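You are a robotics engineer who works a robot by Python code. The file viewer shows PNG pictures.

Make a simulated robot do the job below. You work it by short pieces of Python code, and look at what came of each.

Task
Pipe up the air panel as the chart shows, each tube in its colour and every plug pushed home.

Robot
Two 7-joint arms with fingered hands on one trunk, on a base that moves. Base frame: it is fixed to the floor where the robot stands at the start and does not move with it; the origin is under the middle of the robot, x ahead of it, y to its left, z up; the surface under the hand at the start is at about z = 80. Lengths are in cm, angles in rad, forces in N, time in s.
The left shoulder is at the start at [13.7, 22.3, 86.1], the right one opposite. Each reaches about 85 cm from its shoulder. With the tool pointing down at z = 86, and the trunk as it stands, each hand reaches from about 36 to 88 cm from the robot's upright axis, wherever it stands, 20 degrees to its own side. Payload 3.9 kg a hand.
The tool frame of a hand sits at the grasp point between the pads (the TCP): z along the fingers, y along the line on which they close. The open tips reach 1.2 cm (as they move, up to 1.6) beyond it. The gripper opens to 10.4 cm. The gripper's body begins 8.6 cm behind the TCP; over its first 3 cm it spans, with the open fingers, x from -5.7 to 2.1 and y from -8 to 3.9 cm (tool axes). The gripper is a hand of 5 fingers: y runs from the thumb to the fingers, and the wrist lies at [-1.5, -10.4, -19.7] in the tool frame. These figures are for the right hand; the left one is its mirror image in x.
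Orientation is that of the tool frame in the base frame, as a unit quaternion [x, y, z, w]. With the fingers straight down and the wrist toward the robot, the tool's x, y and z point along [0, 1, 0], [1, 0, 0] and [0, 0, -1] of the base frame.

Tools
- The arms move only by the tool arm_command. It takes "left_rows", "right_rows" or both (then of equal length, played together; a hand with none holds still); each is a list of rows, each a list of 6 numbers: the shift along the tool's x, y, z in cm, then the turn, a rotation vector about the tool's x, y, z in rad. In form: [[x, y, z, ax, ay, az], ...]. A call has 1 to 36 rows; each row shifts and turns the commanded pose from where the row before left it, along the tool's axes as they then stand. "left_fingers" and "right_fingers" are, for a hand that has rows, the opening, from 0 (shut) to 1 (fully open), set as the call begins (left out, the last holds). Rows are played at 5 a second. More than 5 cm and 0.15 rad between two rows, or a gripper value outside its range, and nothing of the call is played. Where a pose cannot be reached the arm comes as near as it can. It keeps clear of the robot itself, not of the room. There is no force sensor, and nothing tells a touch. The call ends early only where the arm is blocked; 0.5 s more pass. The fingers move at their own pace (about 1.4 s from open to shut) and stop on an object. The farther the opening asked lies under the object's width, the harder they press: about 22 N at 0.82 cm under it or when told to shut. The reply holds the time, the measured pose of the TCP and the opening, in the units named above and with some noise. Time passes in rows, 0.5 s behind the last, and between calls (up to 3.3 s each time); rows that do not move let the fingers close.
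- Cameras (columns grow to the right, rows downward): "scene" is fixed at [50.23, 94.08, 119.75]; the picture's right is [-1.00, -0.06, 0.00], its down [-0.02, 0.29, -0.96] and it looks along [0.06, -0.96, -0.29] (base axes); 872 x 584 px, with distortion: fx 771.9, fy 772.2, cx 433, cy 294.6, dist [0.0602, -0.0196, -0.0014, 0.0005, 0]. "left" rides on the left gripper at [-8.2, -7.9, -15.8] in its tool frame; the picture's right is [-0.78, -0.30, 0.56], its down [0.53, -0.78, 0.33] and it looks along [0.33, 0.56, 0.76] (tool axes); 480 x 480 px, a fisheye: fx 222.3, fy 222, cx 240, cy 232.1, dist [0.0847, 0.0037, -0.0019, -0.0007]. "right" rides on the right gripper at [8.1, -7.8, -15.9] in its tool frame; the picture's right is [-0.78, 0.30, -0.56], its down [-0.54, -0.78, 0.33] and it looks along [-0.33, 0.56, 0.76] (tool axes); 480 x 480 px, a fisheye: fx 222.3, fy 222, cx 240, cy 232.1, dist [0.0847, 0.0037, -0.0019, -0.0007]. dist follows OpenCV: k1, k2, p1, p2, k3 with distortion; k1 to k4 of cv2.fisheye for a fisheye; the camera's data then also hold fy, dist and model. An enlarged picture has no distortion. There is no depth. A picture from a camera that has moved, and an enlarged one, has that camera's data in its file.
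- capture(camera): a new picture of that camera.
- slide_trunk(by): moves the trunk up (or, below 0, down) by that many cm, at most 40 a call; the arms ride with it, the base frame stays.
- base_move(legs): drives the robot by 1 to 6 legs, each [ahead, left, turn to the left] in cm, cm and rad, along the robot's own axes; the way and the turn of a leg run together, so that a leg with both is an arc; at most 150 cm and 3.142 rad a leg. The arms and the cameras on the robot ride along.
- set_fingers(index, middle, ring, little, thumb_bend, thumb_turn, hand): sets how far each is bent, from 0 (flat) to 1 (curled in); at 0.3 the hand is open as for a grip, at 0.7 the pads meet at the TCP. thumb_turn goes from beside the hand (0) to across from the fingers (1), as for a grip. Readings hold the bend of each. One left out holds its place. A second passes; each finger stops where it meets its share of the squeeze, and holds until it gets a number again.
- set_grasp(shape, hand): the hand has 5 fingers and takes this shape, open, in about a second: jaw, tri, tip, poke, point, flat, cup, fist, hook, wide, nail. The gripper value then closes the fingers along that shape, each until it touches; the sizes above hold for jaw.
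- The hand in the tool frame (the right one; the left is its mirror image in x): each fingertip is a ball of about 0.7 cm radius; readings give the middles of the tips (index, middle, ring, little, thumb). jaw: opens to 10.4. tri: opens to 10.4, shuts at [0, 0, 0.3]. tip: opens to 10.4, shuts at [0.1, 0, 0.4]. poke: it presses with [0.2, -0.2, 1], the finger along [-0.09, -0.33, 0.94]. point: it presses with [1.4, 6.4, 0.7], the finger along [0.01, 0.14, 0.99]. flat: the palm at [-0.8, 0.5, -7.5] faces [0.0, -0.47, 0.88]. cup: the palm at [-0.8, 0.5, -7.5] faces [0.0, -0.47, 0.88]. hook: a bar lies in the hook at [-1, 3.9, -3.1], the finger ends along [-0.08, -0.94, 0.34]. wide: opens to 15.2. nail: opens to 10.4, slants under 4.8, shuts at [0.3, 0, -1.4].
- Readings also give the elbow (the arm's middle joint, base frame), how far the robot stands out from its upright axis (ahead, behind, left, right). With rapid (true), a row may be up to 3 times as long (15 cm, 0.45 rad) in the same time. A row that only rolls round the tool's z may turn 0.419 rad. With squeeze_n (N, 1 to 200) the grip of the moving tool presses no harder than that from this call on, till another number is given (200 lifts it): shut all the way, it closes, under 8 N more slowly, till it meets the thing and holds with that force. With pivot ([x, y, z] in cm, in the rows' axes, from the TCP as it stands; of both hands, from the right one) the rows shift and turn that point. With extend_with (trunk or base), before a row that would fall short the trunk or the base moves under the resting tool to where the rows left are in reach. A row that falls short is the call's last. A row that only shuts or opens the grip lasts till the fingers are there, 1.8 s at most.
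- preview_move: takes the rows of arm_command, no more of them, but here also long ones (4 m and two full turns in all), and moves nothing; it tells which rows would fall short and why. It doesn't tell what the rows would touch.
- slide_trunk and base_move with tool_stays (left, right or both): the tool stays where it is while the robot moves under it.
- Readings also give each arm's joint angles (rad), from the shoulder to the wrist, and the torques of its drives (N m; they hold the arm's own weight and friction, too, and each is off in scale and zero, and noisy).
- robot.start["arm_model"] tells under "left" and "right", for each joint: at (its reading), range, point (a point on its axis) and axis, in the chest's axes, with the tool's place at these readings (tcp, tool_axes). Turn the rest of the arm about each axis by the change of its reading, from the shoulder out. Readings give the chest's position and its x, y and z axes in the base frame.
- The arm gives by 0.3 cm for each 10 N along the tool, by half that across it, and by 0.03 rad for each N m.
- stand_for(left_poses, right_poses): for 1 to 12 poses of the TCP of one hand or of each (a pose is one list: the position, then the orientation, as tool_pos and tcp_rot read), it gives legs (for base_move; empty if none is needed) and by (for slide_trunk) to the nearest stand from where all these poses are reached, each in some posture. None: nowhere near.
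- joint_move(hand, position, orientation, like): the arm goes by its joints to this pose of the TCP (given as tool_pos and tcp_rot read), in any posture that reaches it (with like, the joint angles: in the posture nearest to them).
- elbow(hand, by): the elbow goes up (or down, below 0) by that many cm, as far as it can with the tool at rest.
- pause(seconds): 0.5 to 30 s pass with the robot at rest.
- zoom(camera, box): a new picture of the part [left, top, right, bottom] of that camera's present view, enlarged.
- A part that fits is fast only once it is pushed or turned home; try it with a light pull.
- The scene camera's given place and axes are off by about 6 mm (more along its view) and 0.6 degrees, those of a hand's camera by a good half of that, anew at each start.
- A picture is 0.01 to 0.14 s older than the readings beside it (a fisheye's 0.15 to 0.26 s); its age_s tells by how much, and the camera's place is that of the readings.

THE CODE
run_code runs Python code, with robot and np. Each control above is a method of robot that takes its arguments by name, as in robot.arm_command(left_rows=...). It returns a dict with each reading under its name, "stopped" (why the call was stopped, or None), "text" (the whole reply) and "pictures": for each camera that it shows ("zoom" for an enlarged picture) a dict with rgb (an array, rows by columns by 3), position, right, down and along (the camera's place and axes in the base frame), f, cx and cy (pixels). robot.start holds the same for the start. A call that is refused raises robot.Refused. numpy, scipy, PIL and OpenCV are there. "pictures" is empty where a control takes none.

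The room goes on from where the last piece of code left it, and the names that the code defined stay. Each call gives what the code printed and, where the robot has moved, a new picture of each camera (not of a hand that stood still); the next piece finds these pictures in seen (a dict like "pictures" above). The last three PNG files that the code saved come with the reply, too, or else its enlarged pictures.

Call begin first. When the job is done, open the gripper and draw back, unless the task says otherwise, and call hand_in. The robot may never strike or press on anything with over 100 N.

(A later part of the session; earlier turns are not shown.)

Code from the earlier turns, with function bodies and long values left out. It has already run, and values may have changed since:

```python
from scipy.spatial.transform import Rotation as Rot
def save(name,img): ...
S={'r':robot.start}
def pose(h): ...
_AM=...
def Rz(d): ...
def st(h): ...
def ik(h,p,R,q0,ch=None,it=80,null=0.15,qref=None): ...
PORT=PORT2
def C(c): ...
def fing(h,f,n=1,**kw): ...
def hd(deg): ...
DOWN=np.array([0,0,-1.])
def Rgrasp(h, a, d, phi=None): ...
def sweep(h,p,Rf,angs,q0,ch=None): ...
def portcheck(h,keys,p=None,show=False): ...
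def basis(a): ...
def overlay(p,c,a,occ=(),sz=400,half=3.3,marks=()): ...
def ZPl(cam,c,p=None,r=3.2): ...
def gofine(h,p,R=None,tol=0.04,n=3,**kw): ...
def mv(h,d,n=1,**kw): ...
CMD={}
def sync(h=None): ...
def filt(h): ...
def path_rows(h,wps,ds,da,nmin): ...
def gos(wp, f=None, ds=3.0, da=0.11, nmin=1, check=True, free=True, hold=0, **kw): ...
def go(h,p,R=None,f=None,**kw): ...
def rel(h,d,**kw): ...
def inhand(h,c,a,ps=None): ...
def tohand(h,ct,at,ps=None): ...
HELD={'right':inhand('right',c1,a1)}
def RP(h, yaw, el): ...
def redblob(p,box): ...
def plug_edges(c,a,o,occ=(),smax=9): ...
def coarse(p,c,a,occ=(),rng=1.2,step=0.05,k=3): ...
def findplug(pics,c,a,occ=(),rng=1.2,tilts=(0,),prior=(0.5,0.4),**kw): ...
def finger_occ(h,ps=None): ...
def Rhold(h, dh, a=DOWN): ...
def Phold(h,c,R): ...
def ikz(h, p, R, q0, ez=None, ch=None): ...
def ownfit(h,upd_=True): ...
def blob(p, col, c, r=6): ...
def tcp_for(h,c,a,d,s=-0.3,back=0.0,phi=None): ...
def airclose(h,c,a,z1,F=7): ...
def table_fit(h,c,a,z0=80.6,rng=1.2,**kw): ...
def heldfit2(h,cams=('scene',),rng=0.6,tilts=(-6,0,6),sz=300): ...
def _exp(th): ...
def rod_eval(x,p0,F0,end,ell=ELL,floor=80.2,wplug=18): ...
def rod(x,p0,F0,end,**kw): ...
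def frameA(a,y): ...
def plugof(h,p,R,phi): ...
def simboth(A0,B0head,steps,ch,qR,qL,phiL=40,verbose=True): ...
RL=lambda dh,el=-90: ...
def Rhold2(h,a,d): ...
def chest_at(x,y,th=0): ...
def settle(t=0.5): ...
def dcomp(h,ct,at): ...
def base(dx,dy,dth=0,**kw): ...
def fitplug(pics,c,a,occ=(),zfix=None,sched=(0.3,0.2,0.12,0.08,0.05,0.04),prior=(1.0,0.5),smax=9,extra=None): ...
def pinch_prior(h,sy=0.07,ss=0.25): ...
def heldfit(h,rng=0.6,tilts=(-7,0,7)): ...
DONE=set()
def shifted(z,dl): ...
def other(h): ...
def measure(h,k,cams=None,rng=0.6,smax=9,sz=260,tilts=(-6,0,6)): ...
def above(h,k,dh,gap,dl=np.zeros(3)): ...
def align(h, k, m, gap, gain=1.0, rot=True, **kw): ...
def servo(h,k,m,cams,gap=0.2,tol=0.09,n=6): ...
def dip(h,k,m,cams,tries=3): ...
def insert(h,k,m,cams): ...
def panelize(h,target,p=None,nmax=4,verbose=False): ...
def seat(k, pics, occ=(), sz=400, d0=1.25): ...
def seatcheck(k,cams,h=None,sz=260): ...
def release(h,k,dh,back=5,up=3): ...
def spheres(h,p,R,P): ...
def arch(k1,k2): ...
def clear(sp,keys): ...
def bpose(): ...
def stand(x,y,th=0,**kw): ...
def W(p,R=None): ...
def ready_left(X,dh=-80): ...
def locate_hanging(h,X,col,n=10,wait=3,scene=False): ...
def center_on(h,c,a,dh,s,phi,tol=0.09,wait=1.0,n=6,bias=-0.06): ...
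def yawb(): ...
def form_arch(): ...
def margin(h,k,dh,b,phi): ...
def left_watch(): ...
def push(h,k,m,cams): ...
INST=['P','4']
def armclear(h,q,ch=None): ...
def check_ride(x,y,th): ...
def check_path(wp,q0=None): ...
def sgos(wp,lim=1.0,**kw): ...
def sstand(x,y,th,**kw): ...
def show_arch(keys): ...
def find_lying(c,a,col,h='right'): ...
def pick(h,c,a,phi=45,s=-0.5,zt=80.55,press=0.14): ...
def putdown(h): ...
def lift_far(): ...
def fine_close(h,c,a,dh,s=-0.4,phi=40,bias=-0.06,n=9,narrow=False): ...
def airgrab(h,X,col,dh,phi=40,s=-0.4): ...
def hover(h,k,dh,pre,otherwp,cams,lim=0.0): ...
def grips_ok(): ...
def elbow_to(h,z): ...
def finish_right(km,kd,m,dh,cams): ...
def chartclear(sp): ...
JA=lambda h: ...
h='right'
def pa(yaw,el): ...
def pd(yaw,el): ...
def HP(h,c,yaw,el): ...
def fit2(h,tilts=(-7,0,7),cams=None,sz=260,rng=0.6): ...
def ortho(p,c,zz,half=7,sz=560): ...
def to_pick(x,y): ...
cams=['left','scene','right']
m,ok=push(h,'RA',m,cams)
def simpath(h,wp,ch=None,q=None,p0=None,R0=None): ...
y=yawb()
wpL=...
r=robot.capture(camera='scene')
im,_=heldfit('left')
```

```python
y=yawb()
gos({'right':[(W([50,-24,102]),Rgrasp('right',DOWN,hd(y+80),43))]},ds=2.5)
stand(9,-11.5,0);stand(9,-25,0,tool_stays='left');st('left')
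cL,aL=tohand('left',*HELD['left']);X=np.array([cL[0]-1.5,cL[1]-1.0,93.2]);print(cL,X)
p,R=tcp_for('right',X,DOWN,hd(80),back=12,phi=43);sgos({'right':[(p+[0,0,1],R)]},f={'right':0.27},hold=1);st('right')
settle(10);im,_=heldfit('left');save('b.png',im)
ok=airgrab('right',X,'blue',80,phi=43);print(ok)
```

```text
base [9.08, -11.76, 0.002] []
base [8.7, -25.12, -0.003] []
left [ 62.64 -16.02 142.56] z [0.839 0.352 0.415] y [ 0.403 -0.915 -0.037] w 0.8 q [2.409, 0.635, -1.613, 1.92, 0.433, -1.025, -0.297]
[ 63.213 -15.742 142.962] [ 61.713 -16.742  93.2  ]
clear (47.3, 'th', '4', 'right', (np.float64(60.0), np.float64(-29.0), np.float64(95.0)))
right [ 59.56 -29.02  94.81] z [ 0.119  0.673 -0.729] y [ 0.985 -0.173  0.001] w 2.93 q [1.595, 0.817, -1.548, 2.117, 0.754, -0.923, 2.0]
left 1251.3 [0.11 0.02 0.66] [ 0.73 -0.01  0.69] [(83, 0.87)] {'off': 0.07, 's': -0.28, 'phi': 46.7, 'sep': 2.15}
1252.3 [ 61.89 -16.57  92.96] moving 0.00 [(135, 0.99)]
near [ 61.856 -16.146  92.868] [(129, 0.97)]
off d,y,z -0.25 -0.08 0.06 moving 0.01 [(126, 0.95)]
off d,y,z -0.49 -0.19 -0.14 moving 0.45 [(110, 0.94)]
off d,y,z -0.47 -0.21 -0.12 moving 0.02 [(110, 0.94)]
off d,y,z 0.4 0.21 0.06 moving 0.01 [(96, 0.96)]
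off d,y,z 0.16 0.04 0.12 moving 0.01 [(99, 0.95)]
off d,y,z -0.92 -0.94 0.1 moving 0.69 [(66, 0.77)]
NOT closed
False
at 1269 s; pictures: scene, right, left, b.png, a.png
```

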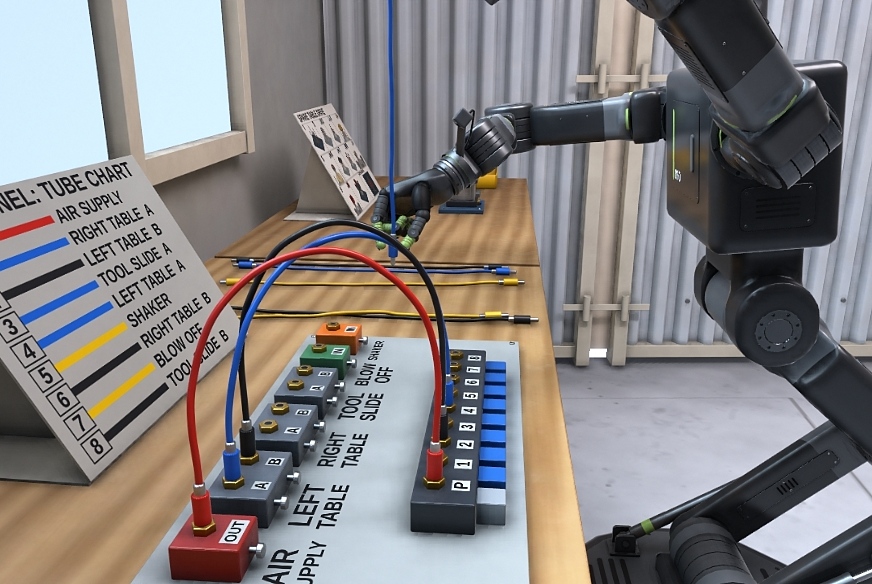

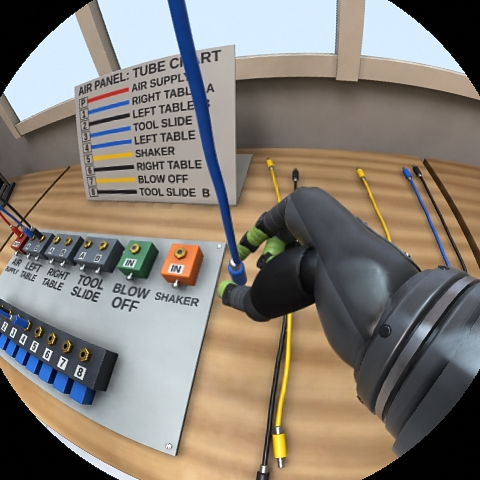

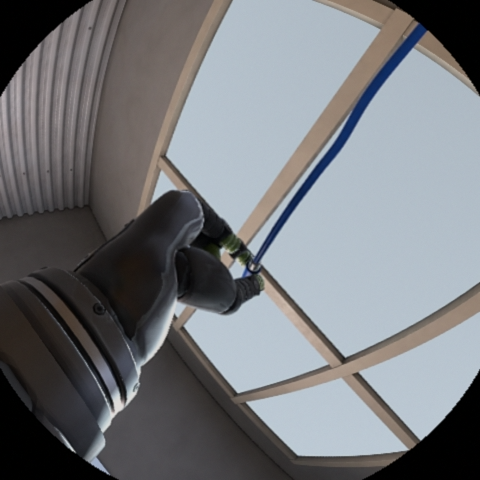

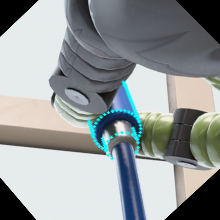

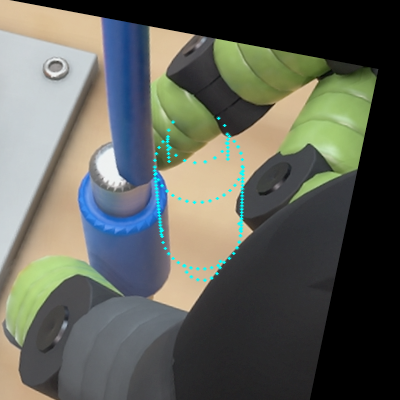

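```python
h='right';p,R=pose(h);c=p+R@np.array([-0.25,-0.08,0.75]);occ=finger_occ(h)
P2=[ZPl(h,c),ZPl('scene',c)]
c3,a3,ql=findplug(P2[:1],c,DOWN,occ,rng=0.8,tilts=(-8,0,8),prior=(0.5,0.3));print(c3,a3,ql,dcomp(h,*inhand(h,c3,a3)),inhand(h,c3,a3))
c1,a1,ql=findplug(P2,c3,a3,occ,rng=0.5,prior=(0.5,0.3));print(c1,a1,ql,dcomp(h,*inhand(h,c1,a1)),inhand(h,c1,a1))
save('a.png',np.hstack([overlay(q,c1,a1,occ,sz=350)['rgb'] for q in P2]));im,_=heldfit('left')
```

```text
[ 61.916 -16.526  92.703] [ 0.027 -0.001 -1.   ] [(103, 0.96)] {'off': -0.29, 's': -0.53, 'phi': 44.0, 'sep': 3.7} (array([-0.524, -0.025,  0.602]), array([-0.694, -0.003,  0.72 ]))
[ 62.044 -16.475  92.73 ] [ 0.025 -0.004 -1.   ] [(95, 0.79), (127, 0.95)] {'off': -0.21, 's': -0.51, 'phi': 44.1, 'sep': 3.7} (array([-0.455,  0.093,  0.636]), array([-0.696, -0.004,  0.718]))
left 1268.5 [ 0.13 -0.01  0.73] [0.7  0.02 0.72] [(80, 0.84)] {'off': 0.08, 's': -0.35, 'phi': 44.3, 'sep': 2.13}
at 1269 s; pictures: a.png
```

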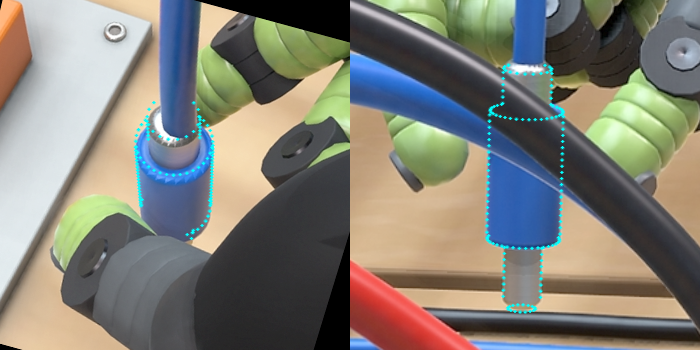

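```python
ok=fine_close('right',c3,DOWN,80,s=-0.4,phi=43,bias=-0.03,narrow=True);print(ok,S['r']['right_fingertips'])
```

```text
off d,y,z -0.32 -0.1 -0.13 moving 0.01 [(103, 0.94)]
off d,y,z 0.3 0.16 0.14 moving 0.58 [(98, 0.94)]
off d,y,z 0.09 0.07 0.2 moving 0.43 [(101, 0.95)]
off d,y,z 0.11 0.08 0.21 moving 0.0 [(100, 0.98)]
right 1277.0 [ 0.   -0.16  0.65] [-0.69 -0.01  0.73] [(87, 0.98)] {'off': 0.12, 's': -0.2, 'phi': 43.3, 'sep': 2.44}
right 1277.8 [ 0.02 -0.17  0.64] [-0.69  0.01  0.72] [(88, 0.94)] {'off': 0.13, 's': -0.18, 'phi': 43.8, 'sep': 2.18}
left 1277.8 [0.19 0.01 0.75] [0.7  0.05 0.71] [(81, 0.86)] {'off': 0.06, 's': -0.41, 'phi': 44.7, 'sep': 2.12}
GRIP True
True [[0.07, 0.9, 0.49], [-0.84, -0.27, -5.78], [-2.52, -0.49, -6.52], [-3.78, -0.51, -7.02], [-0.03, -1.28, 0.18]]
at 1278 s; pictures: scene, right, a.png
```

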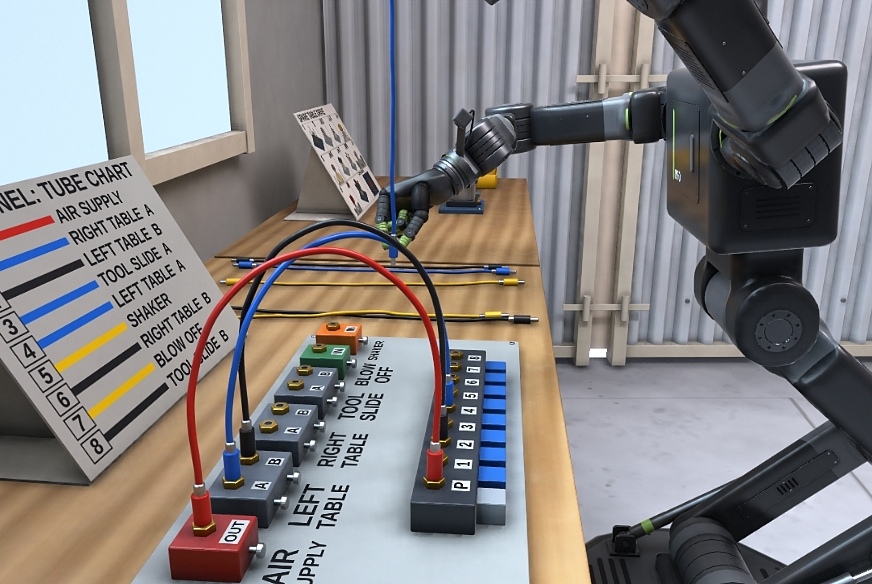

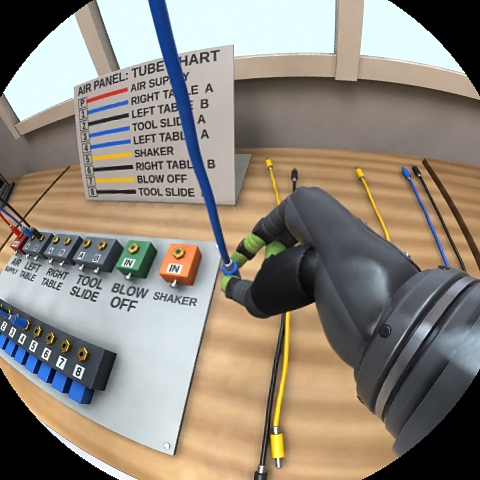

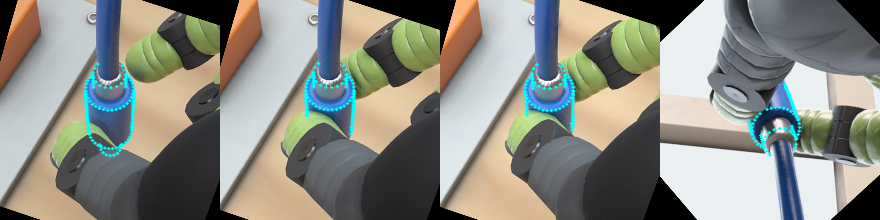

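```python
def recentre(h,dh,tgt=-0.05,tol=0.08,s=-0.4,n=8,opened=False):
    c,a=tohand(h,*HELD[h]) if not opened else S['hang']
    if not opened: fing(h,0.2,2);del HELD[h]
    for i in range(n):
        ds_=[]
        for j in range(2):
            settle(0.7);z=ZPl(h,c);c,a,ql=findplug([z],c,a,finger_occ(h),rng=0.7,prior=(0.25,0.1));t=inhand(h,c,a);ds_.append(dcomp(h,*t)['off'])
        d=dcomp(h,*t);mv=abs(ds_[0]-ds_[1]);ey=t[0][1]+0.08;print(S['r']['t'],d,'y %.2f moving %.2f'%(ey,mv),ql);S['hang']=(c,a)
        if ql[0][0]*ql[0][1]<70: print('poor fit');break
        if mv>0.08: continue
        if abs(d['off']-tgt)<tol and abs(ey)<0.25 and abs(d['s']-s)<0.25:
            fing(h,0,3,squeeze_n=5);HELD[h]=t;i0=heldfit(h)[0];fing(h,0,2,squeeze_n=200);save('a.png',np.hstack([i0,heldfit(h)[0]]));return dcomp(h,*HELD[h])
        e=hd(dh)*(d['off']-tgt)+pose(h)[1][:,1]*ey+np.array([0,0,d['s']-s])
        go(h,CMD[h]['p']+0.6*e,ds=0.7,hold=2,free=False)
    save('a.png',overlay(z,c,a)['rgb']);return None
print(recentre('right',80),S['r']['right_fingertips'])
```

```text
1280.9 {'off': 0.1, 's': -0.2, 'phi': 43.6, 'sep': 3.56} y -0.10 moving 0.00 [(97, 0.97)]
1283.0 {'off': 0.03, 's': -0.5, 'phi': 43.6, 'sep': 3.56} y 0.01 moving 0.02 [(97, 0.95)]
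1285.1 {'off': 0.01, 's': -0.49, 'phi': 43.5, 'sep': 3.56} y 0.01 moving 0.01 [(97, 0.96)]
right 1286.7 [-0.26 -0.15  0.84] [-0.69 -0.    0.72] [(84, 0.98)] {'off': 0.06, 's': -0.52, 'phi': 43.6, 'sep': 2.43}
right 1287.5 [-0.35 -0.09  0.82] [-0.69  0.05  0.72] [(80, 0.94)] {'off': -0.01, 's': -0.57, 'phi': 43.6, 'sep': 2.2}
{'off': -0.01, 's': -0.57, 'phi': 43.6, 'sep': 2.2} [[0.08, 0.98, 0.56], [-0.88, -0.24, -5.78], [-2.49, -0.49, -6.47], [-3.71, -0.62, -7.0], [-0.11, -1.22, 0.13]]
at 1288 s; pictures: scene, a.png
```

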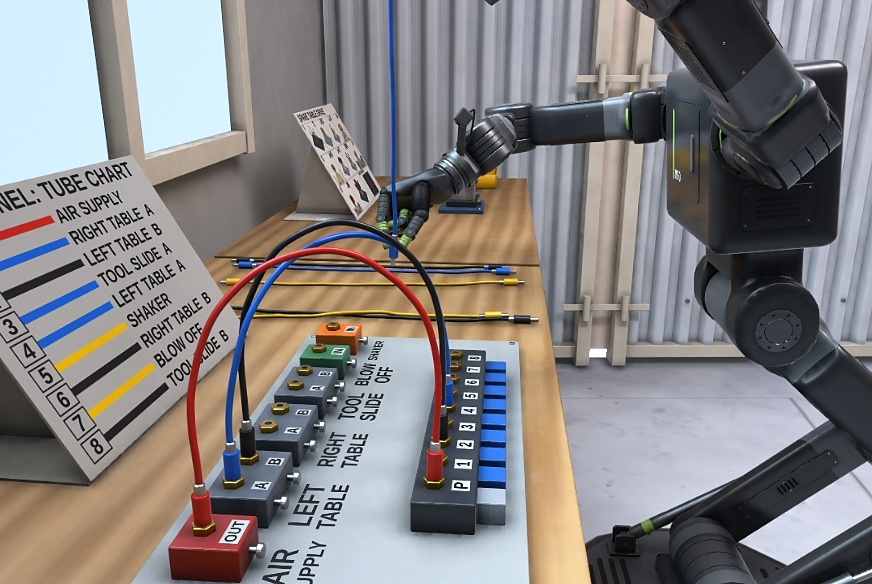

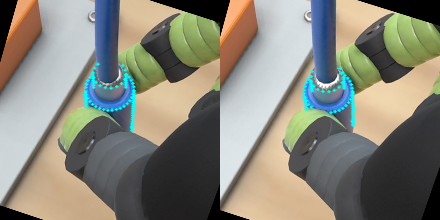

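```python
for ry in (9.7,18):
  for yw in (55,70,85):
    wp=[HP('left',W([54,ry,143]),yw,66)];o=simpath('left',wp)[-1];print('L',ry,yw,o)
  for dh in (55,45,35):
    p,R=tcp_for('right',W([53.5,ry-1.5,93]),DOWN,hd(dh),phi=43);o=simpath('right',[(p,R)])[-1];print('R',ry,dh,o)
print(JA('left'),JA('right'),_AM['left']['rng'].T)
```

```text
L 9.7 55 ([62.0, -16.0, 143.0], [2.45, 0.23, -1.67, 1.61, 0.43, -1.65, -0.28], 0.0, [36.0, 3.0, 133.0])
L 9.7 70 ([63.0, -16.0, 143.0], [2.43, 0.06, -1.74, 1.37, 0.42, -1.8, -0.34], 0.0, [36.0, -3.0, 133.0])
L 9.7 85 ([63.0, -16.0, 143.0], [2.4, -0.11, -1.81, 1.06, 0.4, -1.9, -0.43], 0.0, [37.0, -8.0, 132.0])
R 9.7 55 ([62.0, -17.0, 94.0], [1.5, 0.25, -1.51, 1.87, 0.48, -1.54, 2.46], 0.0, [44.0, -54.0, 105.0])
R 9.7 45 ([62.0, -17.0, 94.0], [1.48, 0.15, -1.49, 1.81, 0.45, -1.72, 2.56], 0.0, [45.0, -50.0, 105.0])
R 9.7 35 ([62.0, -17.0, 94.0], [1.46, 0.06, -1.48, 1.73, 0.43, -1.88, 2.66], 0.0, [45.0, -47.0, 104.0])
L 18 55 ([62.0, -8.0, 143.0], [2.45, 0.48, -1.68, 1.77, 0.4, -1.57, -0.32], 0.0, [34.0, 11.0, 131.0])
L 18 70 ([63.0, -8.0, 143.0], [2.44, 0.31, -1.74, 1.58, 0.38, -1.77, -0.35], 0.0, [36.0, 5.0, 132.0])
L 18 85 ([63.0, -8.0, 143.0], [2.41, 0.15, -1.81, 1.33, 0.36, -1.9, -0.41], 0.0, [37.0, 0.0, 132.0])
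R 18 55 ([62.0, -9.0, 94.0], [1.5, -0.0, -1.51, 1.63, 0.47, -1.55, 2.47], 0.0, [45.0, -45.0, 105.0])
R 18 45 ([62.0, -9.0, 94.0], [1.48, -0.1, -1.5, 1.55, 0.43, -1.71, 2.56], 0.0, [44.0, -42.0, 105.0])
R 18 35 ([62.0, -9.0, 94.0], [1.47, -0.2, -1.48, 1.44, 0.41, -1.85, 2.65], 0.0, [44.0, -39.0, 104.0])
[ 2.429  0.632 -1.607  1.911  0.454 -1.023 -0.311] [ 1.541  0.419 -1.555  1.883  0.578 -1.033  2.152] [[-1.152 -0.401 -2.566  0.035 -2.862 -2.007 -3.002]
 [ 2.967  2.566  2.566  2.513  2.862  2.007  3.002]]
at 1288 s; pictures: none, as the robot has not moved
```

```python
def recentre(h,dh,tgt=-0.05,tol=0.08,s=-0.42,n=10,opened=False,wait=3,col='blue'):
    c,a=tohand(h,*HELD[h]) if not opened else S['hang']
    if not opened: fing(h,0.3,2);del HELD[h];settle(wait)
    narrow=False
    for i in range(n):
        ts=[]
        for j in range(2):
            settle(0.7);z=ZPl(h,c,r=3.6);c,a,ql=findplug([z],c,DOWN,finger_occ(h),rng=1.4 if (i==0 or bad) else 0.9,prior=(0.4,0.12));t=inhand(h,c,a);ts.append(t[0]);bad=ql[0][0]*ql[0][1]<72
        d=dcomp(h,*t);mv=np.linalg.norm(ts[0]-ts[1]);ey=t[0][1]+0.08;print(S['r']['t'],d,'y %.2f moving %.2f'%(ey,mv),ql);S['hang']=(c,a)
        if np.linalg.norm(t[0])>3.5: print('far');break
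        if bad or mv>0.13: continue
        if narrow and abs(d['off']-tgt)<tol and abs(ey)<0.25 and abs(d['s']-s)<0.22:
            fing(h,0,3,squeeze_n=5);HELD[h]=t;i0=heldfit(h)[0];fing(h,0,2,squeeze_n=200);save('a.png',np.hstack([i0,heldfit(h)[0]]));return dcomp(h,*HELD[h])
        e=hd(dh)*(d['off']-tgt)+pose(h)[1][:,1]*ey+np.array([0,0,d['s']-s]);f=None
        if not narrow and abs(ey)<0.4: f=0.2;narrow=True
        go(h,CMD[h]['p']+(0.6 if np.linalg.norm(e)<0.5 else 0.8)*e,f=f,ds=0.7,hold=2,free=False)
    save('a.png',overlay(z,c,a)['rgb']);return None
cL,aL=tohand('left',*HELD['left']);cR,aR=tohand('right',*HELD['right']);print(cL,aL,cR,cR-cL)
off=Rz(47)@(cR-cL);R=Rhold('right',47)
gos({'left':[HP('left',cL,72,68)],'right':[(Phold('right',cL+off,R),R)]},ds=1.0,da=0.07,hold=1);st('left');st('right')
print(recentre('right',47),S['r']['right_fingertips']);im,_=heldfit('left');save('b.png',im)
```

```text
[ 63.216 -15.691 142.937] [0.357 0.066 0.932] [ 61.826 -16.142  92.703] [ -1.39   -0.451 -50.234]
left [ 63.19 -16.15 142.3 ] z [0.251 0.885 0.391] y [ 0.956 -0.29   0.044] w 0.79 q [2.445, 0.056, -1.78, 1.363, 0.417, -1.81, -0.34]
right [ 62.4  -17.29  93.66] z [ 0.439  0.534 -0.722] y [ 0.731 -0.68  -0.058] w 0.55 q [1.508, 0.188, -1.499, 1.831, 0.508, -1.646, 2.587]
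1297.6 {'off': 0.34, 's': -0.67, 'phi': 41.9, 'sep': 4.75} y 0.96 moving 0.11 [(123, 0.96)]
1299.9 {'off': 0.04, 's': -0.45, 'phi': 41.9, 'sep': 4.75} y -0.01 moving 0.01 [(123, 0.99)]
1303.1 {'off': 0.12, 's': -0.44, 'phi': 41.9, 'sep': 3.71} y 0.09 moving 0.22 [(111, 0.97)]
1304.5 {'off': 0.11, 's': -0.45, 'phi': 41.8, 'sep': 3.71} y 0.09 moving 0.00 [(111, 0.98)]
1306.5 {'off': -0.08, 's': -0.43, 'phi': 41.9, 'sep': 3.71} y 0.20 moving 0.03 [(123, 0.93)]
right 1308.2 [-0.32 -0.03  0.62] [-0.68  0.03  0.74] [(85, 0.99)] {'off': -0.14, 's': -0.4, 'phi': 42.6, 'sep': 2.33}
right 1309.1 [-0.34 -0.01  0.55] [-0.67  0.    0.74] [(79, 0.99)] {'off': -0.2, 's': -0.36, 'phi': 42.4, 'sep': 2.2}
{'off': -0.2, 's': -0.36, 'phi': 42.4, 'sep': 2.2} [[0.27, 1.06, 0.41], [-0.92, -0.19, -5.85], [-2.49, -0.42, -6.47], [-3.69, -0.53, -7.0], [0.05, -1.14, 0.23]]
left 1309.1 [0.36 0.07 0.64] [0.76 0.05 0.65] [(79, 0.95)] {'off': -0.09, 's': -0.46, 'phi': 49.5, 'sep': 2.21}
at 1309 s; pictures: scene, right, left, a.png, b.png
```

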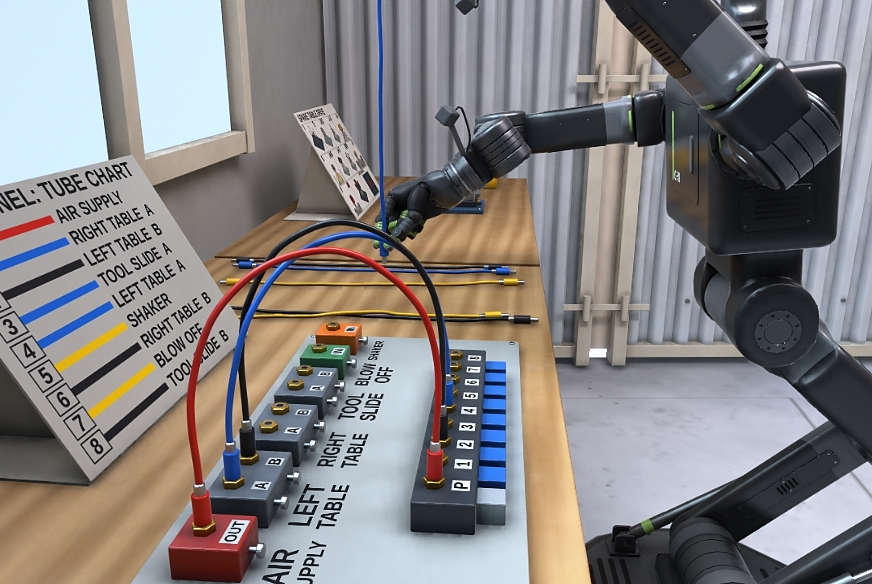

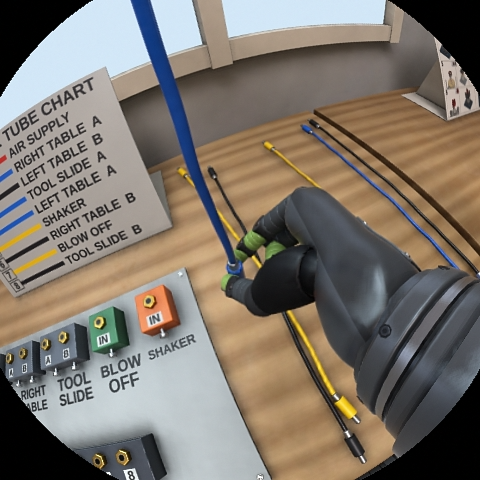

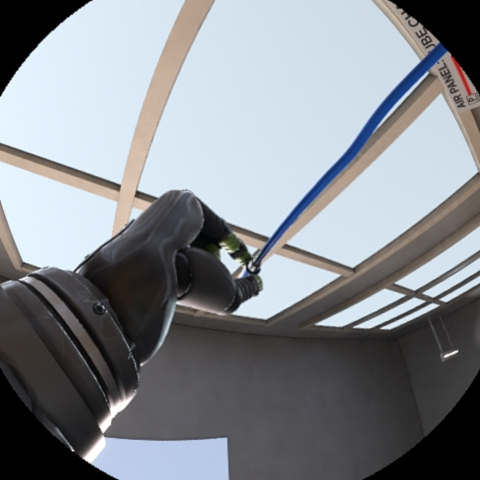

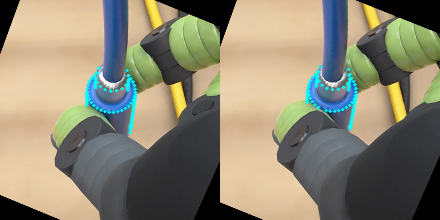

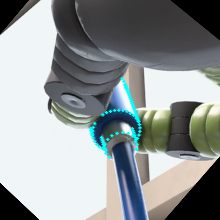

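```python
d=recentre('right',47,tgt=0.02,tol=0.07,wait=1);print(d,S['r']['right_fingertips'])
```

```text
1313.7 {'off': -0.12, 's': -0.41, 'phi': 41.9, 'sep': 4.63} y 0.35 moving 0.05 [(123, 0.98)]
1315.8 {'off': 0.1, 's': -0.49, 'phi': 41.9, 'sep': 3.6} y 0.18 moving 0.01 [(116, 0.98)]
1317.8 {'off': -0.0, 's': -0.13, 'phi': 42.0, 'sep': 3.6} y 0.17 moving 0.03 [(123, 0.95)]
1320.3 {'off': 0.01, 's': -0.49, 'phi': 41.9, 'sep': 3.6} y -0.33 moving 0.23 [(93, 1.0)]
1321.7 {'off': 0.0, 's': -0.47, 'phi': 41.8, 'sep': 3.6} y -0.34 moving 0.01 [(93, 1.0)]
1323.8 {'off': 0.07, 's': -0.38, 'phi': 41.9, 'sep': 3.6} y -0.05 moving 0.02 [(103, 0.99)]
right 1325.4 [-0.13 -0.09  0.7 ] [-0.67  0.02  0.74] [(88, 1.0)] {'off': 0.06, 's': -0.33, 'phi': 42.3, 'sep': 2.58}
right 1326.3 [-0.12 -0.06  0.69] [-0.68  0.    0.74] [(85, 0.98)] {'off': 0.05, 's': -0.31, 'phi': 42.5, 'sep': 2.17}
{'off': 0.05, 's': -0.31, 'phi': 42.5, 'sep': 2.17} [[0.05, 1.0, 0.43], [-0.74, -0.15, -5.82], [-2.5, -0.45, -6.49], [-3.68, -0.65, -6.99], [0.02, -1.17, 0.33]]
at 1326 s; pictures: scene, a.png
```

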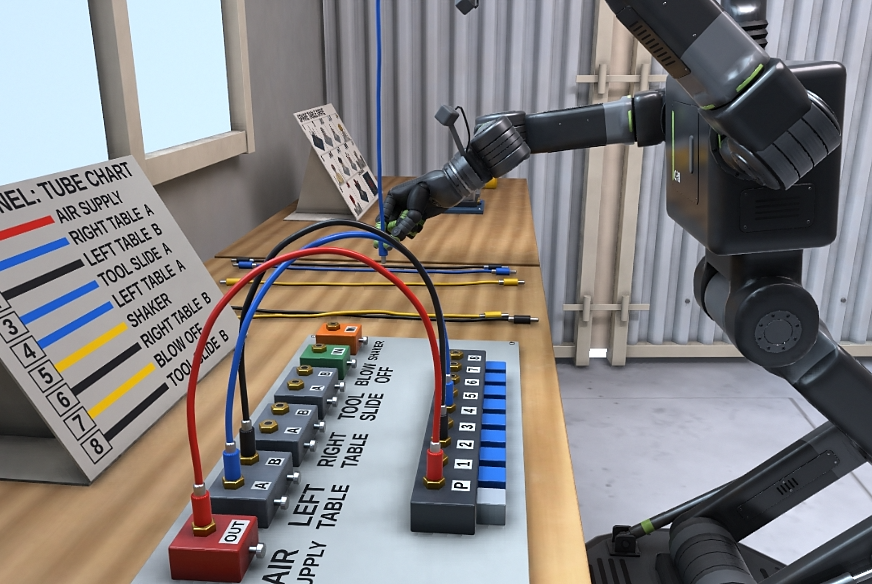

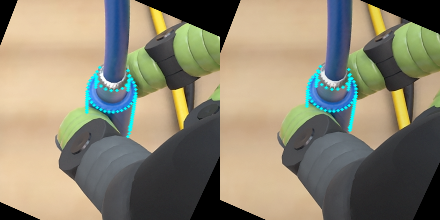

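```python
def HR(h,c,dh):
    R=Rhold(h,dh);return Phold(h,c,R),R
def form_archL(dry=False):
    y=yawb()
    L=[HP('left',W([56,18,134]),y+65,20),HP('left',W([55,17,122]),y+82,-35),(W([54,10,113]),Rhold('left',y-72))]
    Rr=[HR('right',W([54,0.7,98]),y+55),HR('right',W([58,-5.3,106]),y+72),(W([64,-10,113]),Rhold('right',y+92))]
    if dry:
        for o in simpath('left',L)[::3]: print(o)
        for o in simpath('right',Rr)[::3]: print(o)
        return
    for i in range(3): gos({'left':[L[i]],'right':[Rr[i]]},ds=1.5,da=0.08,hold=1 if i==2 else 0)
    settle();st('right');st('left')
form_archL(True)
```

```text
([63.0, -15.0, 141.0], [2.42, 0.07, -1.73, 1.35, 0.46, -1.82, -0.31], 0.0, [37.0, -3.0, 133.0])
([64.0, -12.0, 138.0], [2.37, 0.16, -1.55, 1.34, 0.62, -1.86, -0.21], 0.0, [38.0, 0.0, 132.0])
([64.0, -9.0, 135.0], [2.32, 0.26, -1.39, 1.33, 0.79, -1.87, -0.11], 0.0, [38.0, 4.0, 130.0])
([64.0, -8.0, 131.0], [2.26, 0.31, -1.29, 1.28, 0.93, -1.9, 0.06], 0.0, [39.0, 5.0, 129.0])
([64.0, -8.0, 128.0], [2.19, 0.35, -1.21, 1.26, 1.06, -1.92, 0.28], 0.0, [39.0, 7.0, 127.0])
([64.0, -9.0, 124.0], [2.1, 0.43, -1.12, 1.29, 1.2, -1.89, 0.52], 0.0, [40.0, 9.0, 124.0])
([63.0, -10.0, 120.0], [1.97, 0.55, -1.04, 1.44, 1.29, -1.78, 0.84], 0.0, [40.0, 13.0, 120.0])
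([63.0, -12.0, 117.0], [1.81, 0.67, -0.98, 1.66, 1.3, -1.6, 1.2], 0.0, [39.0, 16.0, 115.0])
([63.0, -15.0, 114.0], [1.62, 0.77, -0.92, 1.88, 1.21, -1.38, 1.58], 0.0, [37.0, 19.0, 110.0])
([63.0, -20.0, 95.0], [1.53, 0.27, -1.49, 1.85, 0.53, -1.59, 2.53], 0.0, [44.0, -54.0, 106.0])
([63.0, -25.0, 99.0], [1.58, 0.47, -1.42, 2.01, 0.62, -1.52, 2.36], 0.0, [43.0, -61.0, 108.0])
([65.0, -29.0, 103.0], [1.64, 0.63, -1.33, 1.94, 0.83, -1.28, 2.04], 0.0, [40.0, -65.0, 110.0])
([68.0, -32.0, 108.0], [1.7, 0.71, -1.26, 1.74, 1.16, -1.08, 1.58], 0.0, [39.0, -67.0, 112.0])
([73.0, -35.0, 113.0], [1.75, 0.63, -1.16, 1.29, 1.6, -1.09, 0.89], 0.0, [40.0, -65.0, 114.0])
at 1326 s; pictures: none, as the robot has not moved
```

```python
form_archL();grips_ok();sstand(10,-6,0.5);st('left');st('right');print(S['r']['right_elbow'],S['r']['right_fingertips'],S['r']['left_fingertips'])
```

```text
right [ 72.49 -35.27 113.14] z [-0.021  0.675 -0.738] y [ 1.    0.03 -0.  ] w 0.67 q [1.758, 0.639, -1.173, 1.318, 1.597, -1.082, 0.909]
left [ 62.6  -15.3  112.97] z [ 0.195 -0.731 -0.653] y [ 0.952  0.302 -0.053] w 0.78 q [1.649, 0.85, -1.038, 1.96, 1.197, -1.23, 1.744]
left 1336.1 [0.33 0.04 0.51] [ 0.77 -0.05  0.63] [(80, 0.95)] {'off': -0.17, 's': -0.35, 'phi': 50.8, 'sep': 2.28}
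right 1336.1 [-0.12 -0.09  0.64] [-0.64 -0.02  0.77] [(81, 0.98)] {'off': 0.01, 's': -0.28, 'phi': 40.0, 'sep': 2.23}
ride clear (7.9, 'ix', '2', 'left', np.float64(0.92))
base [9.86, -5.59, 0.501] []
left [ 52.32  28.81 112.87] z [ 0.528 -0.548 -0.649] y [ 0.688  0.724 -0.051] w 0.78 q [1.646, 0.852, -1.037, 1.962, 1.197, -1.225, 1.744]
right [ 70.78  16.08 113.08] z [-0.344  0.582 -0.737] y [0.861 0.509 0.001] w 0.68 q [1.758, 0.639, -1.173, 1.318, 1.597, -1.082, 0.909]
[56.69, -26.7, 113.54] [[0.05, 1.0, 0.43], [-0.83, -0.26, -5.87], [-2.53, -0.5, -6.6], [-3.63, -0.59, -7.12], [0.09, -1.23, 0.32]] [[-0.16, 1.14, 0.36], [0.82, -0.22, -5.86], [2.44, -0.44, -6.49], [3.64, -0.54, -7.05], [-0.14, -1.14, 0.2]]
at 1339 s; pictures: scene, right, left, b.png
```

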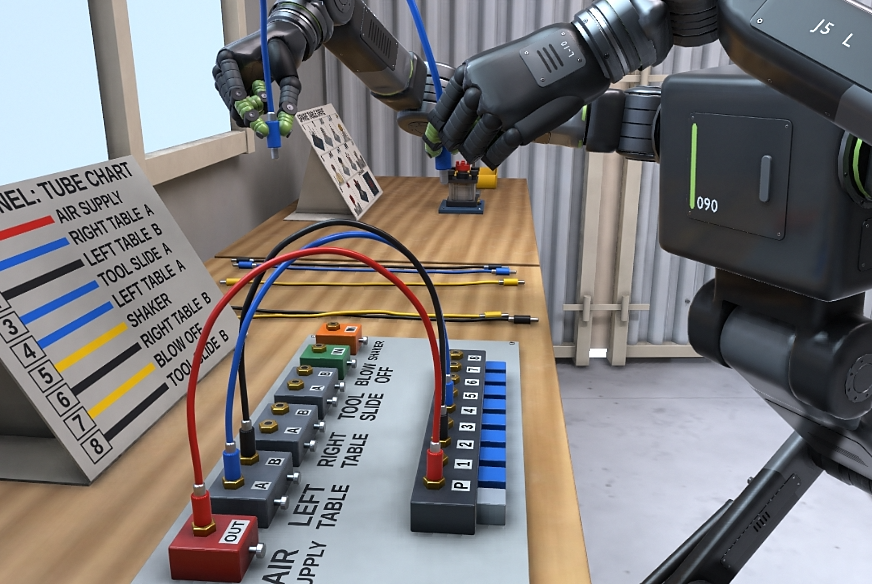

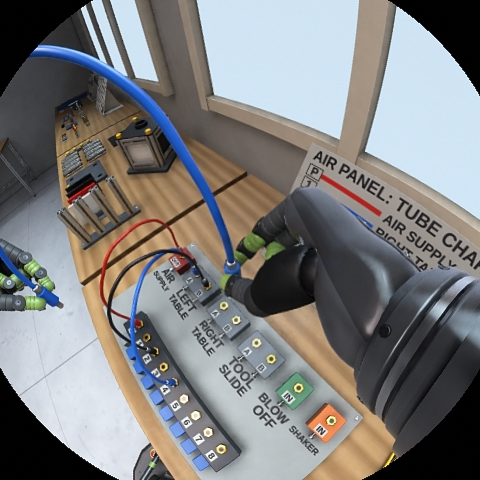

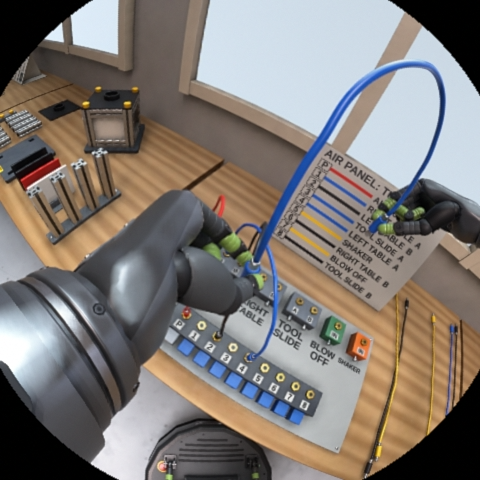

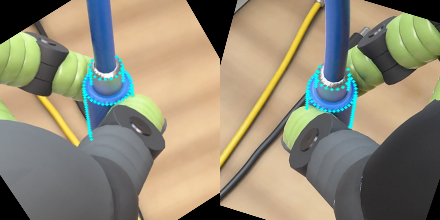

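```python
print([margin('left','1',-3,b,51) for b in [bpose(),(9,-6,0.5),(8,-8,0.5),(8,-6,0.6)]])
yp=PORT['1'][1];yd=PORT['RA'][1]
m=hover('left','1',-3,[([48,yp,113],Rhold('left',-35)),([47.5,yp,102],Rhold('left',-12)),([48.5,yp,92],None)],[([70,yd-13,112],Rhold('right',115)),([70,yd-10,100],None)],['right','left'],lim=-0.6)
```

```text
[np.float64(0.41), np.float64(0.43), np.float64(0.44), np.float64(0.48)]
clear (0.7, 'ix', 'P', 'left', (np.float64(53.0), np.float64(31.0), np.float64(89.0)))
left [52.72 30.7  89.13] z [ 0.775 -0.01  -0.632] y [0.051 0.998 0.046] w 0.78 q [1.241, 0.646, -1.442, 2.093, 0.129, -1.669, 2.639]
right [69.9  15.09 99.99] z [-0.263  0.586 -0.766] y [0.905 0.425 0.014] w 0.68 q [1.553, 0.761, -1.285, 1.585, 1.309, -0.866, 1.152]
1345.3 tip-port [ 0.34 -0.04  1.48] axis [ 0.028  0.018 -0.999] [(114, 0.94), (82, 0.89)] {'off': -0.01, 's': -0.34, 'phi': 49.2, 'sep': 2.28}
at 1345 s; pictures: scene, right, left, a.png
```

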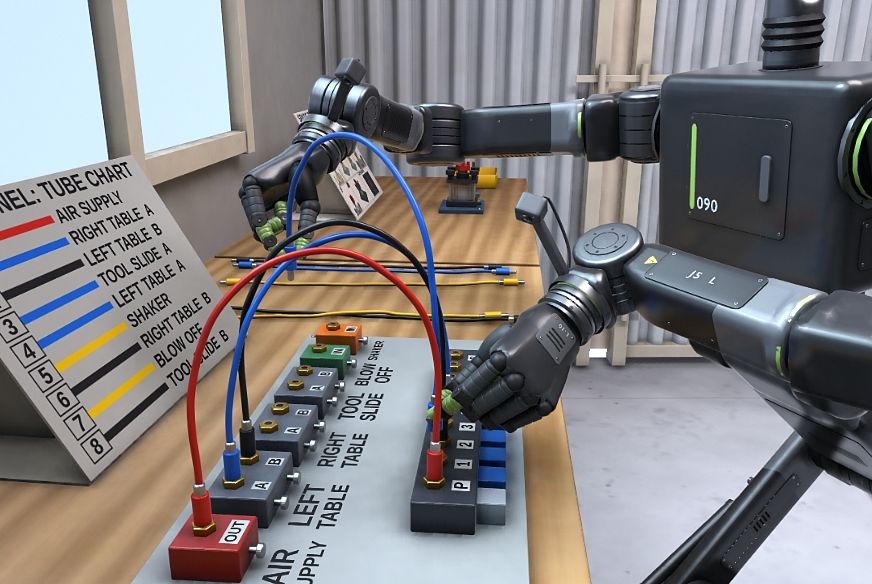

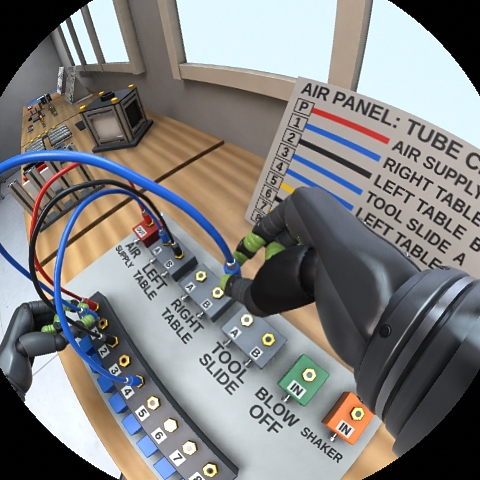

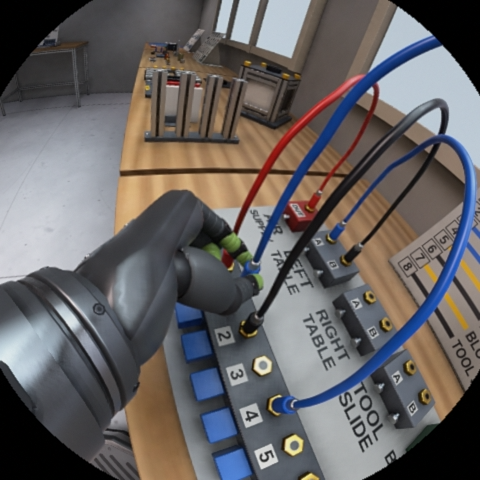

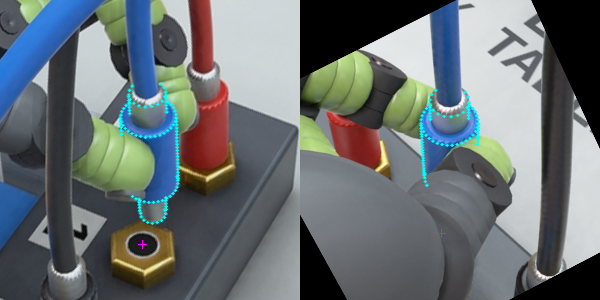

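```python
def sep(h):
    ft=np.array(S['r'][h+'_fingertips']);return ft[0][1]-ft[4][1]
def push(h,k,m,cams):
    depth=lambda m:PORT[k][2]-m['tip'][2]
    step=1.3-depth(m)+0.7
    for i in range(4):
        if sep(h)<1.8: print('LOST');m['im']=m['im'];return m,False
        rel(h,[0,0,-step],ds=0.17,hold=2,free=False);settle();lag=pose(h)[0]-CMD[h]['p']
        d,im=seatcheck(k,[c for c in cams if c!=h] if len(cams)>2 else cams,h);print('   lag',lag.round(2),'sep %.2f'%sep(h))
        if (d>1.24 and lag[2]>0.5) or lag[2]>1.0 or sep(h)<1.8: break
        step=0.3
    rel(h,[0,0,max(lag[2]-0.05,0)],ds=0.3,hold=1,free=False)
    m['im']=im;return m,d>1.22 and sep(h)>1.8
m,ok=insert('left','1',m,['right','left'])
```

```text
reached within [-0.1   0.12  0.18]
1346.9 tip-port [-0.01  0.04  0.38] axis [ 0.004  0.006 -1.   ] [(115, 0.96), (80, 0.94)] {'off': 0.13, 's': -0.46, 'phi': 49.3, 'sep': 2.28}
1349.1 tip-port [ 0.01  0.04 -0.42] axis [ 0.014  0.003 -1.   ] [(95, 0.93), (82, 0.95)] {'off': -0.01, 's': -0.45, 'phi': 48.8, 'sep': 2.25}
1 depth 1.29 [-0.008 -0.026 -1.   ] [(91, 0.95), (82, 0.93)]
   lag [ 0.15 -0.1   0.7 ] sep 2.16
HOME
at 1353 s; pictures: scene, left, a.png
```

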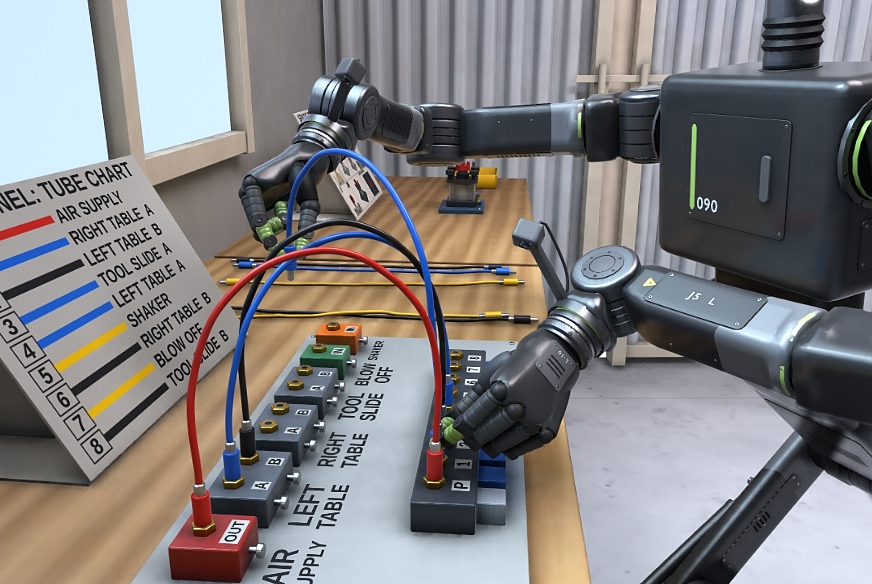

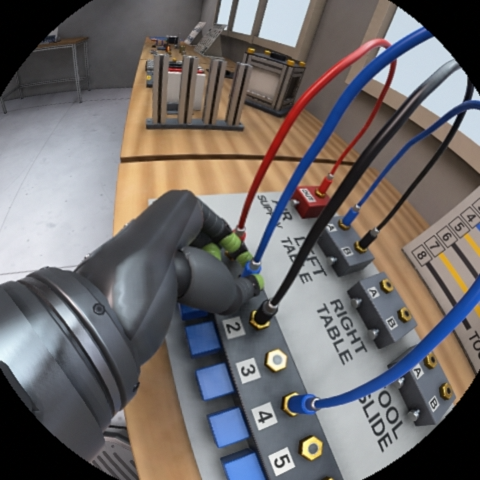

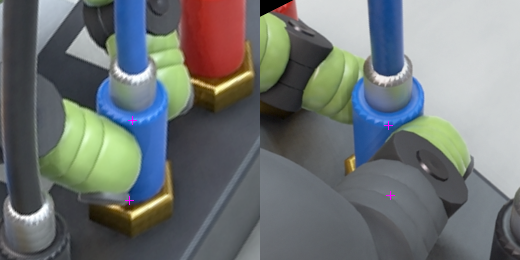

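```python
def release(h,k,dh,back=5,up=3,f=0.22):
    fing(h,f,2);del HELD[h];DONE.add(k)
    rel(h,-hd(dh)*1.5+[0,0,1.0],ds=0.6,free=False);rel(h,-hd(dh)*(back-1.5)+[0,0,up],ds=1.5)
release('left','1',-3,back=7,up=5,f=0.17);elbow_to('right',110);left_watch();grips_ok()
m=hover('right','RA',112,[([70.4,21.7,94],None)],None,['left','scene','right'])
```

```text
right elbow [56.17, -29.87, 108.3] [1.553, 0.759, -1.285, 1.581, 1.309, -0.864, 1.15]
right 1358.9 [-0.26 -0.13  0.77] [-0.66 -0.    0.75] [(75, 0.97)] {'off': -0.0, 's': -0.46, 'phi': 41.4, 'sep': 2.23}
clear (4.7, 'ix', '2', 'right', (np.float64(71.0), np.float64(25.0), np.float64(89.0)))
left [39.56 36.07 99.01] z [ 0.581 -0.285 -0.762] y [ 0.44   0.898 -0.   ] w 1.81 q [1.435, 1.318, -1.197, 2.414, 0.85, -1.218, 2.037]
right [70.62 24.77 89.51] z [-0.243  0.618 -0.747] y [0.929 0.37  0.004] w 0.68 q [1.412, 0.468, -1.361, 1.292, 1.07, -0.684, 1.29]
1362.6 tip-port [ 0.04 -0.11  1.63] axis [-0.022 -0.005 -1.   ] [(103, 0.88), (116, 0.91), (72, 0.96)] {'off': -0.04, 's': -0.62, 'phi': 41.4, 'sep': 2.23}
at 1363 s; pictures: scene, right, left, b.png, a.png
```

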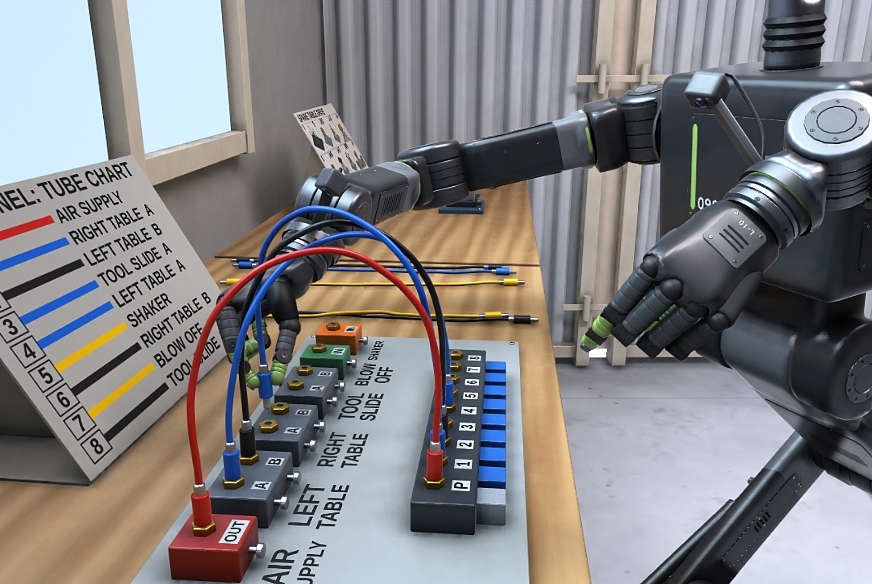

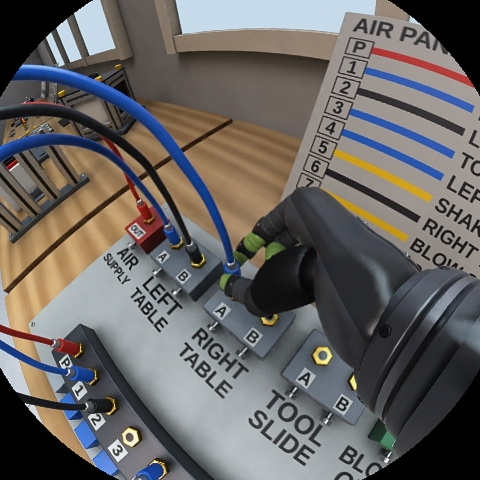

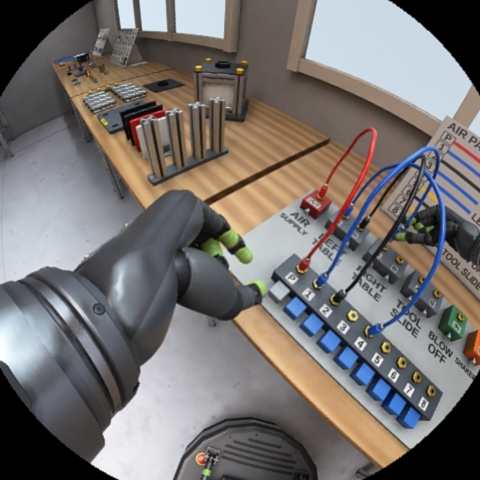

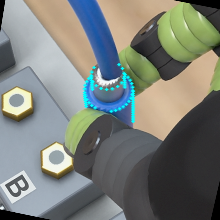

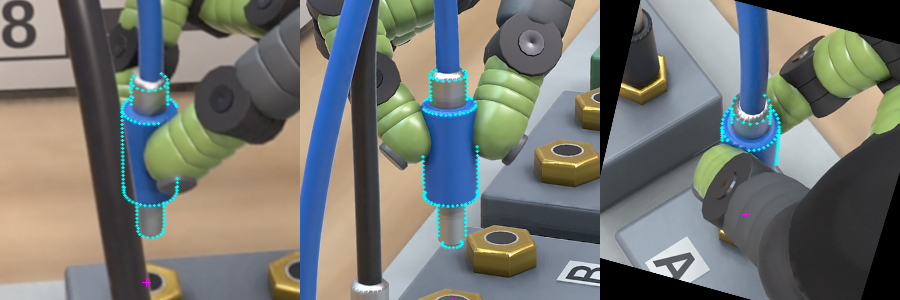

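```python
rel('left',[0,-3,0],ds=1.5,hold=1);settle();cams=['left','scene','right']
m=measure('right','RA',cams,sz=300);save('b.png',m['im'])
ok=finish_right('1','RA',m,112,cams);print(ok,INST)
```

```text
1364.7 tip-port [ 0.04 -0.08  1.58] axis [-0.018  0.014 -1.   ] [(110, 0.95), (114, 0.89), (73, 0.89)] {'off': -0.03, 's': -0.55, 'phi': 40.5, 'sep': 2.13}
  reached within [-0.02 -0.05 -0.06]
1366.3 tip-port [-0.02 -0.02  0.45] axis [-0.014  0.003 -1.   ] [(121, 0.98), (123, 0.86), (82, 0.94)] {'off': 0.12, 's': -0.43, 'phi': 41.2, 'sep': 2.13}
1367.5 tip-port [0.03 0.   0.32] axis [-0.013  0.001 -1.   ] [(120, 0.97), (124, 0.94), (77, 0.96)] {'off': 0.16, 's': -0.59, 'phi': 41.3, 'sep': 2.13}
1369.7 tip-port [-0.    0.01 -0.37] axis [-0.032  0.008 -0.999] [(97, 0.97), (96, 0.95), (79, 0.94)] {'off': -0.09, 's': -0.54, 'phi': 40.5, 'sep': 2.25}
RA depth 1.33 [-0.032  0.02  -0.999] [(96, 0.96), (100, 0.94)]
   lag [ 0.12 -0.08  0.7 ] sep 2.25
HOME
clear (7.0, 'ix', '1', 'right', (np.float64(73.0), np.float64(17.0), np.float64(91.0)))
RA depth 1.33 [-0.023  0.011 -1.   ] [(115, 0.98), (114, 0.96)]
1 depth 1.37 [-0.01  -0.008 -1.   ] [(116, 0.96), (116, 0.97)]
True ['P', '4', '2', '1']
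at 1381 s; pictures: scene, right, left, b.png, a.png
```

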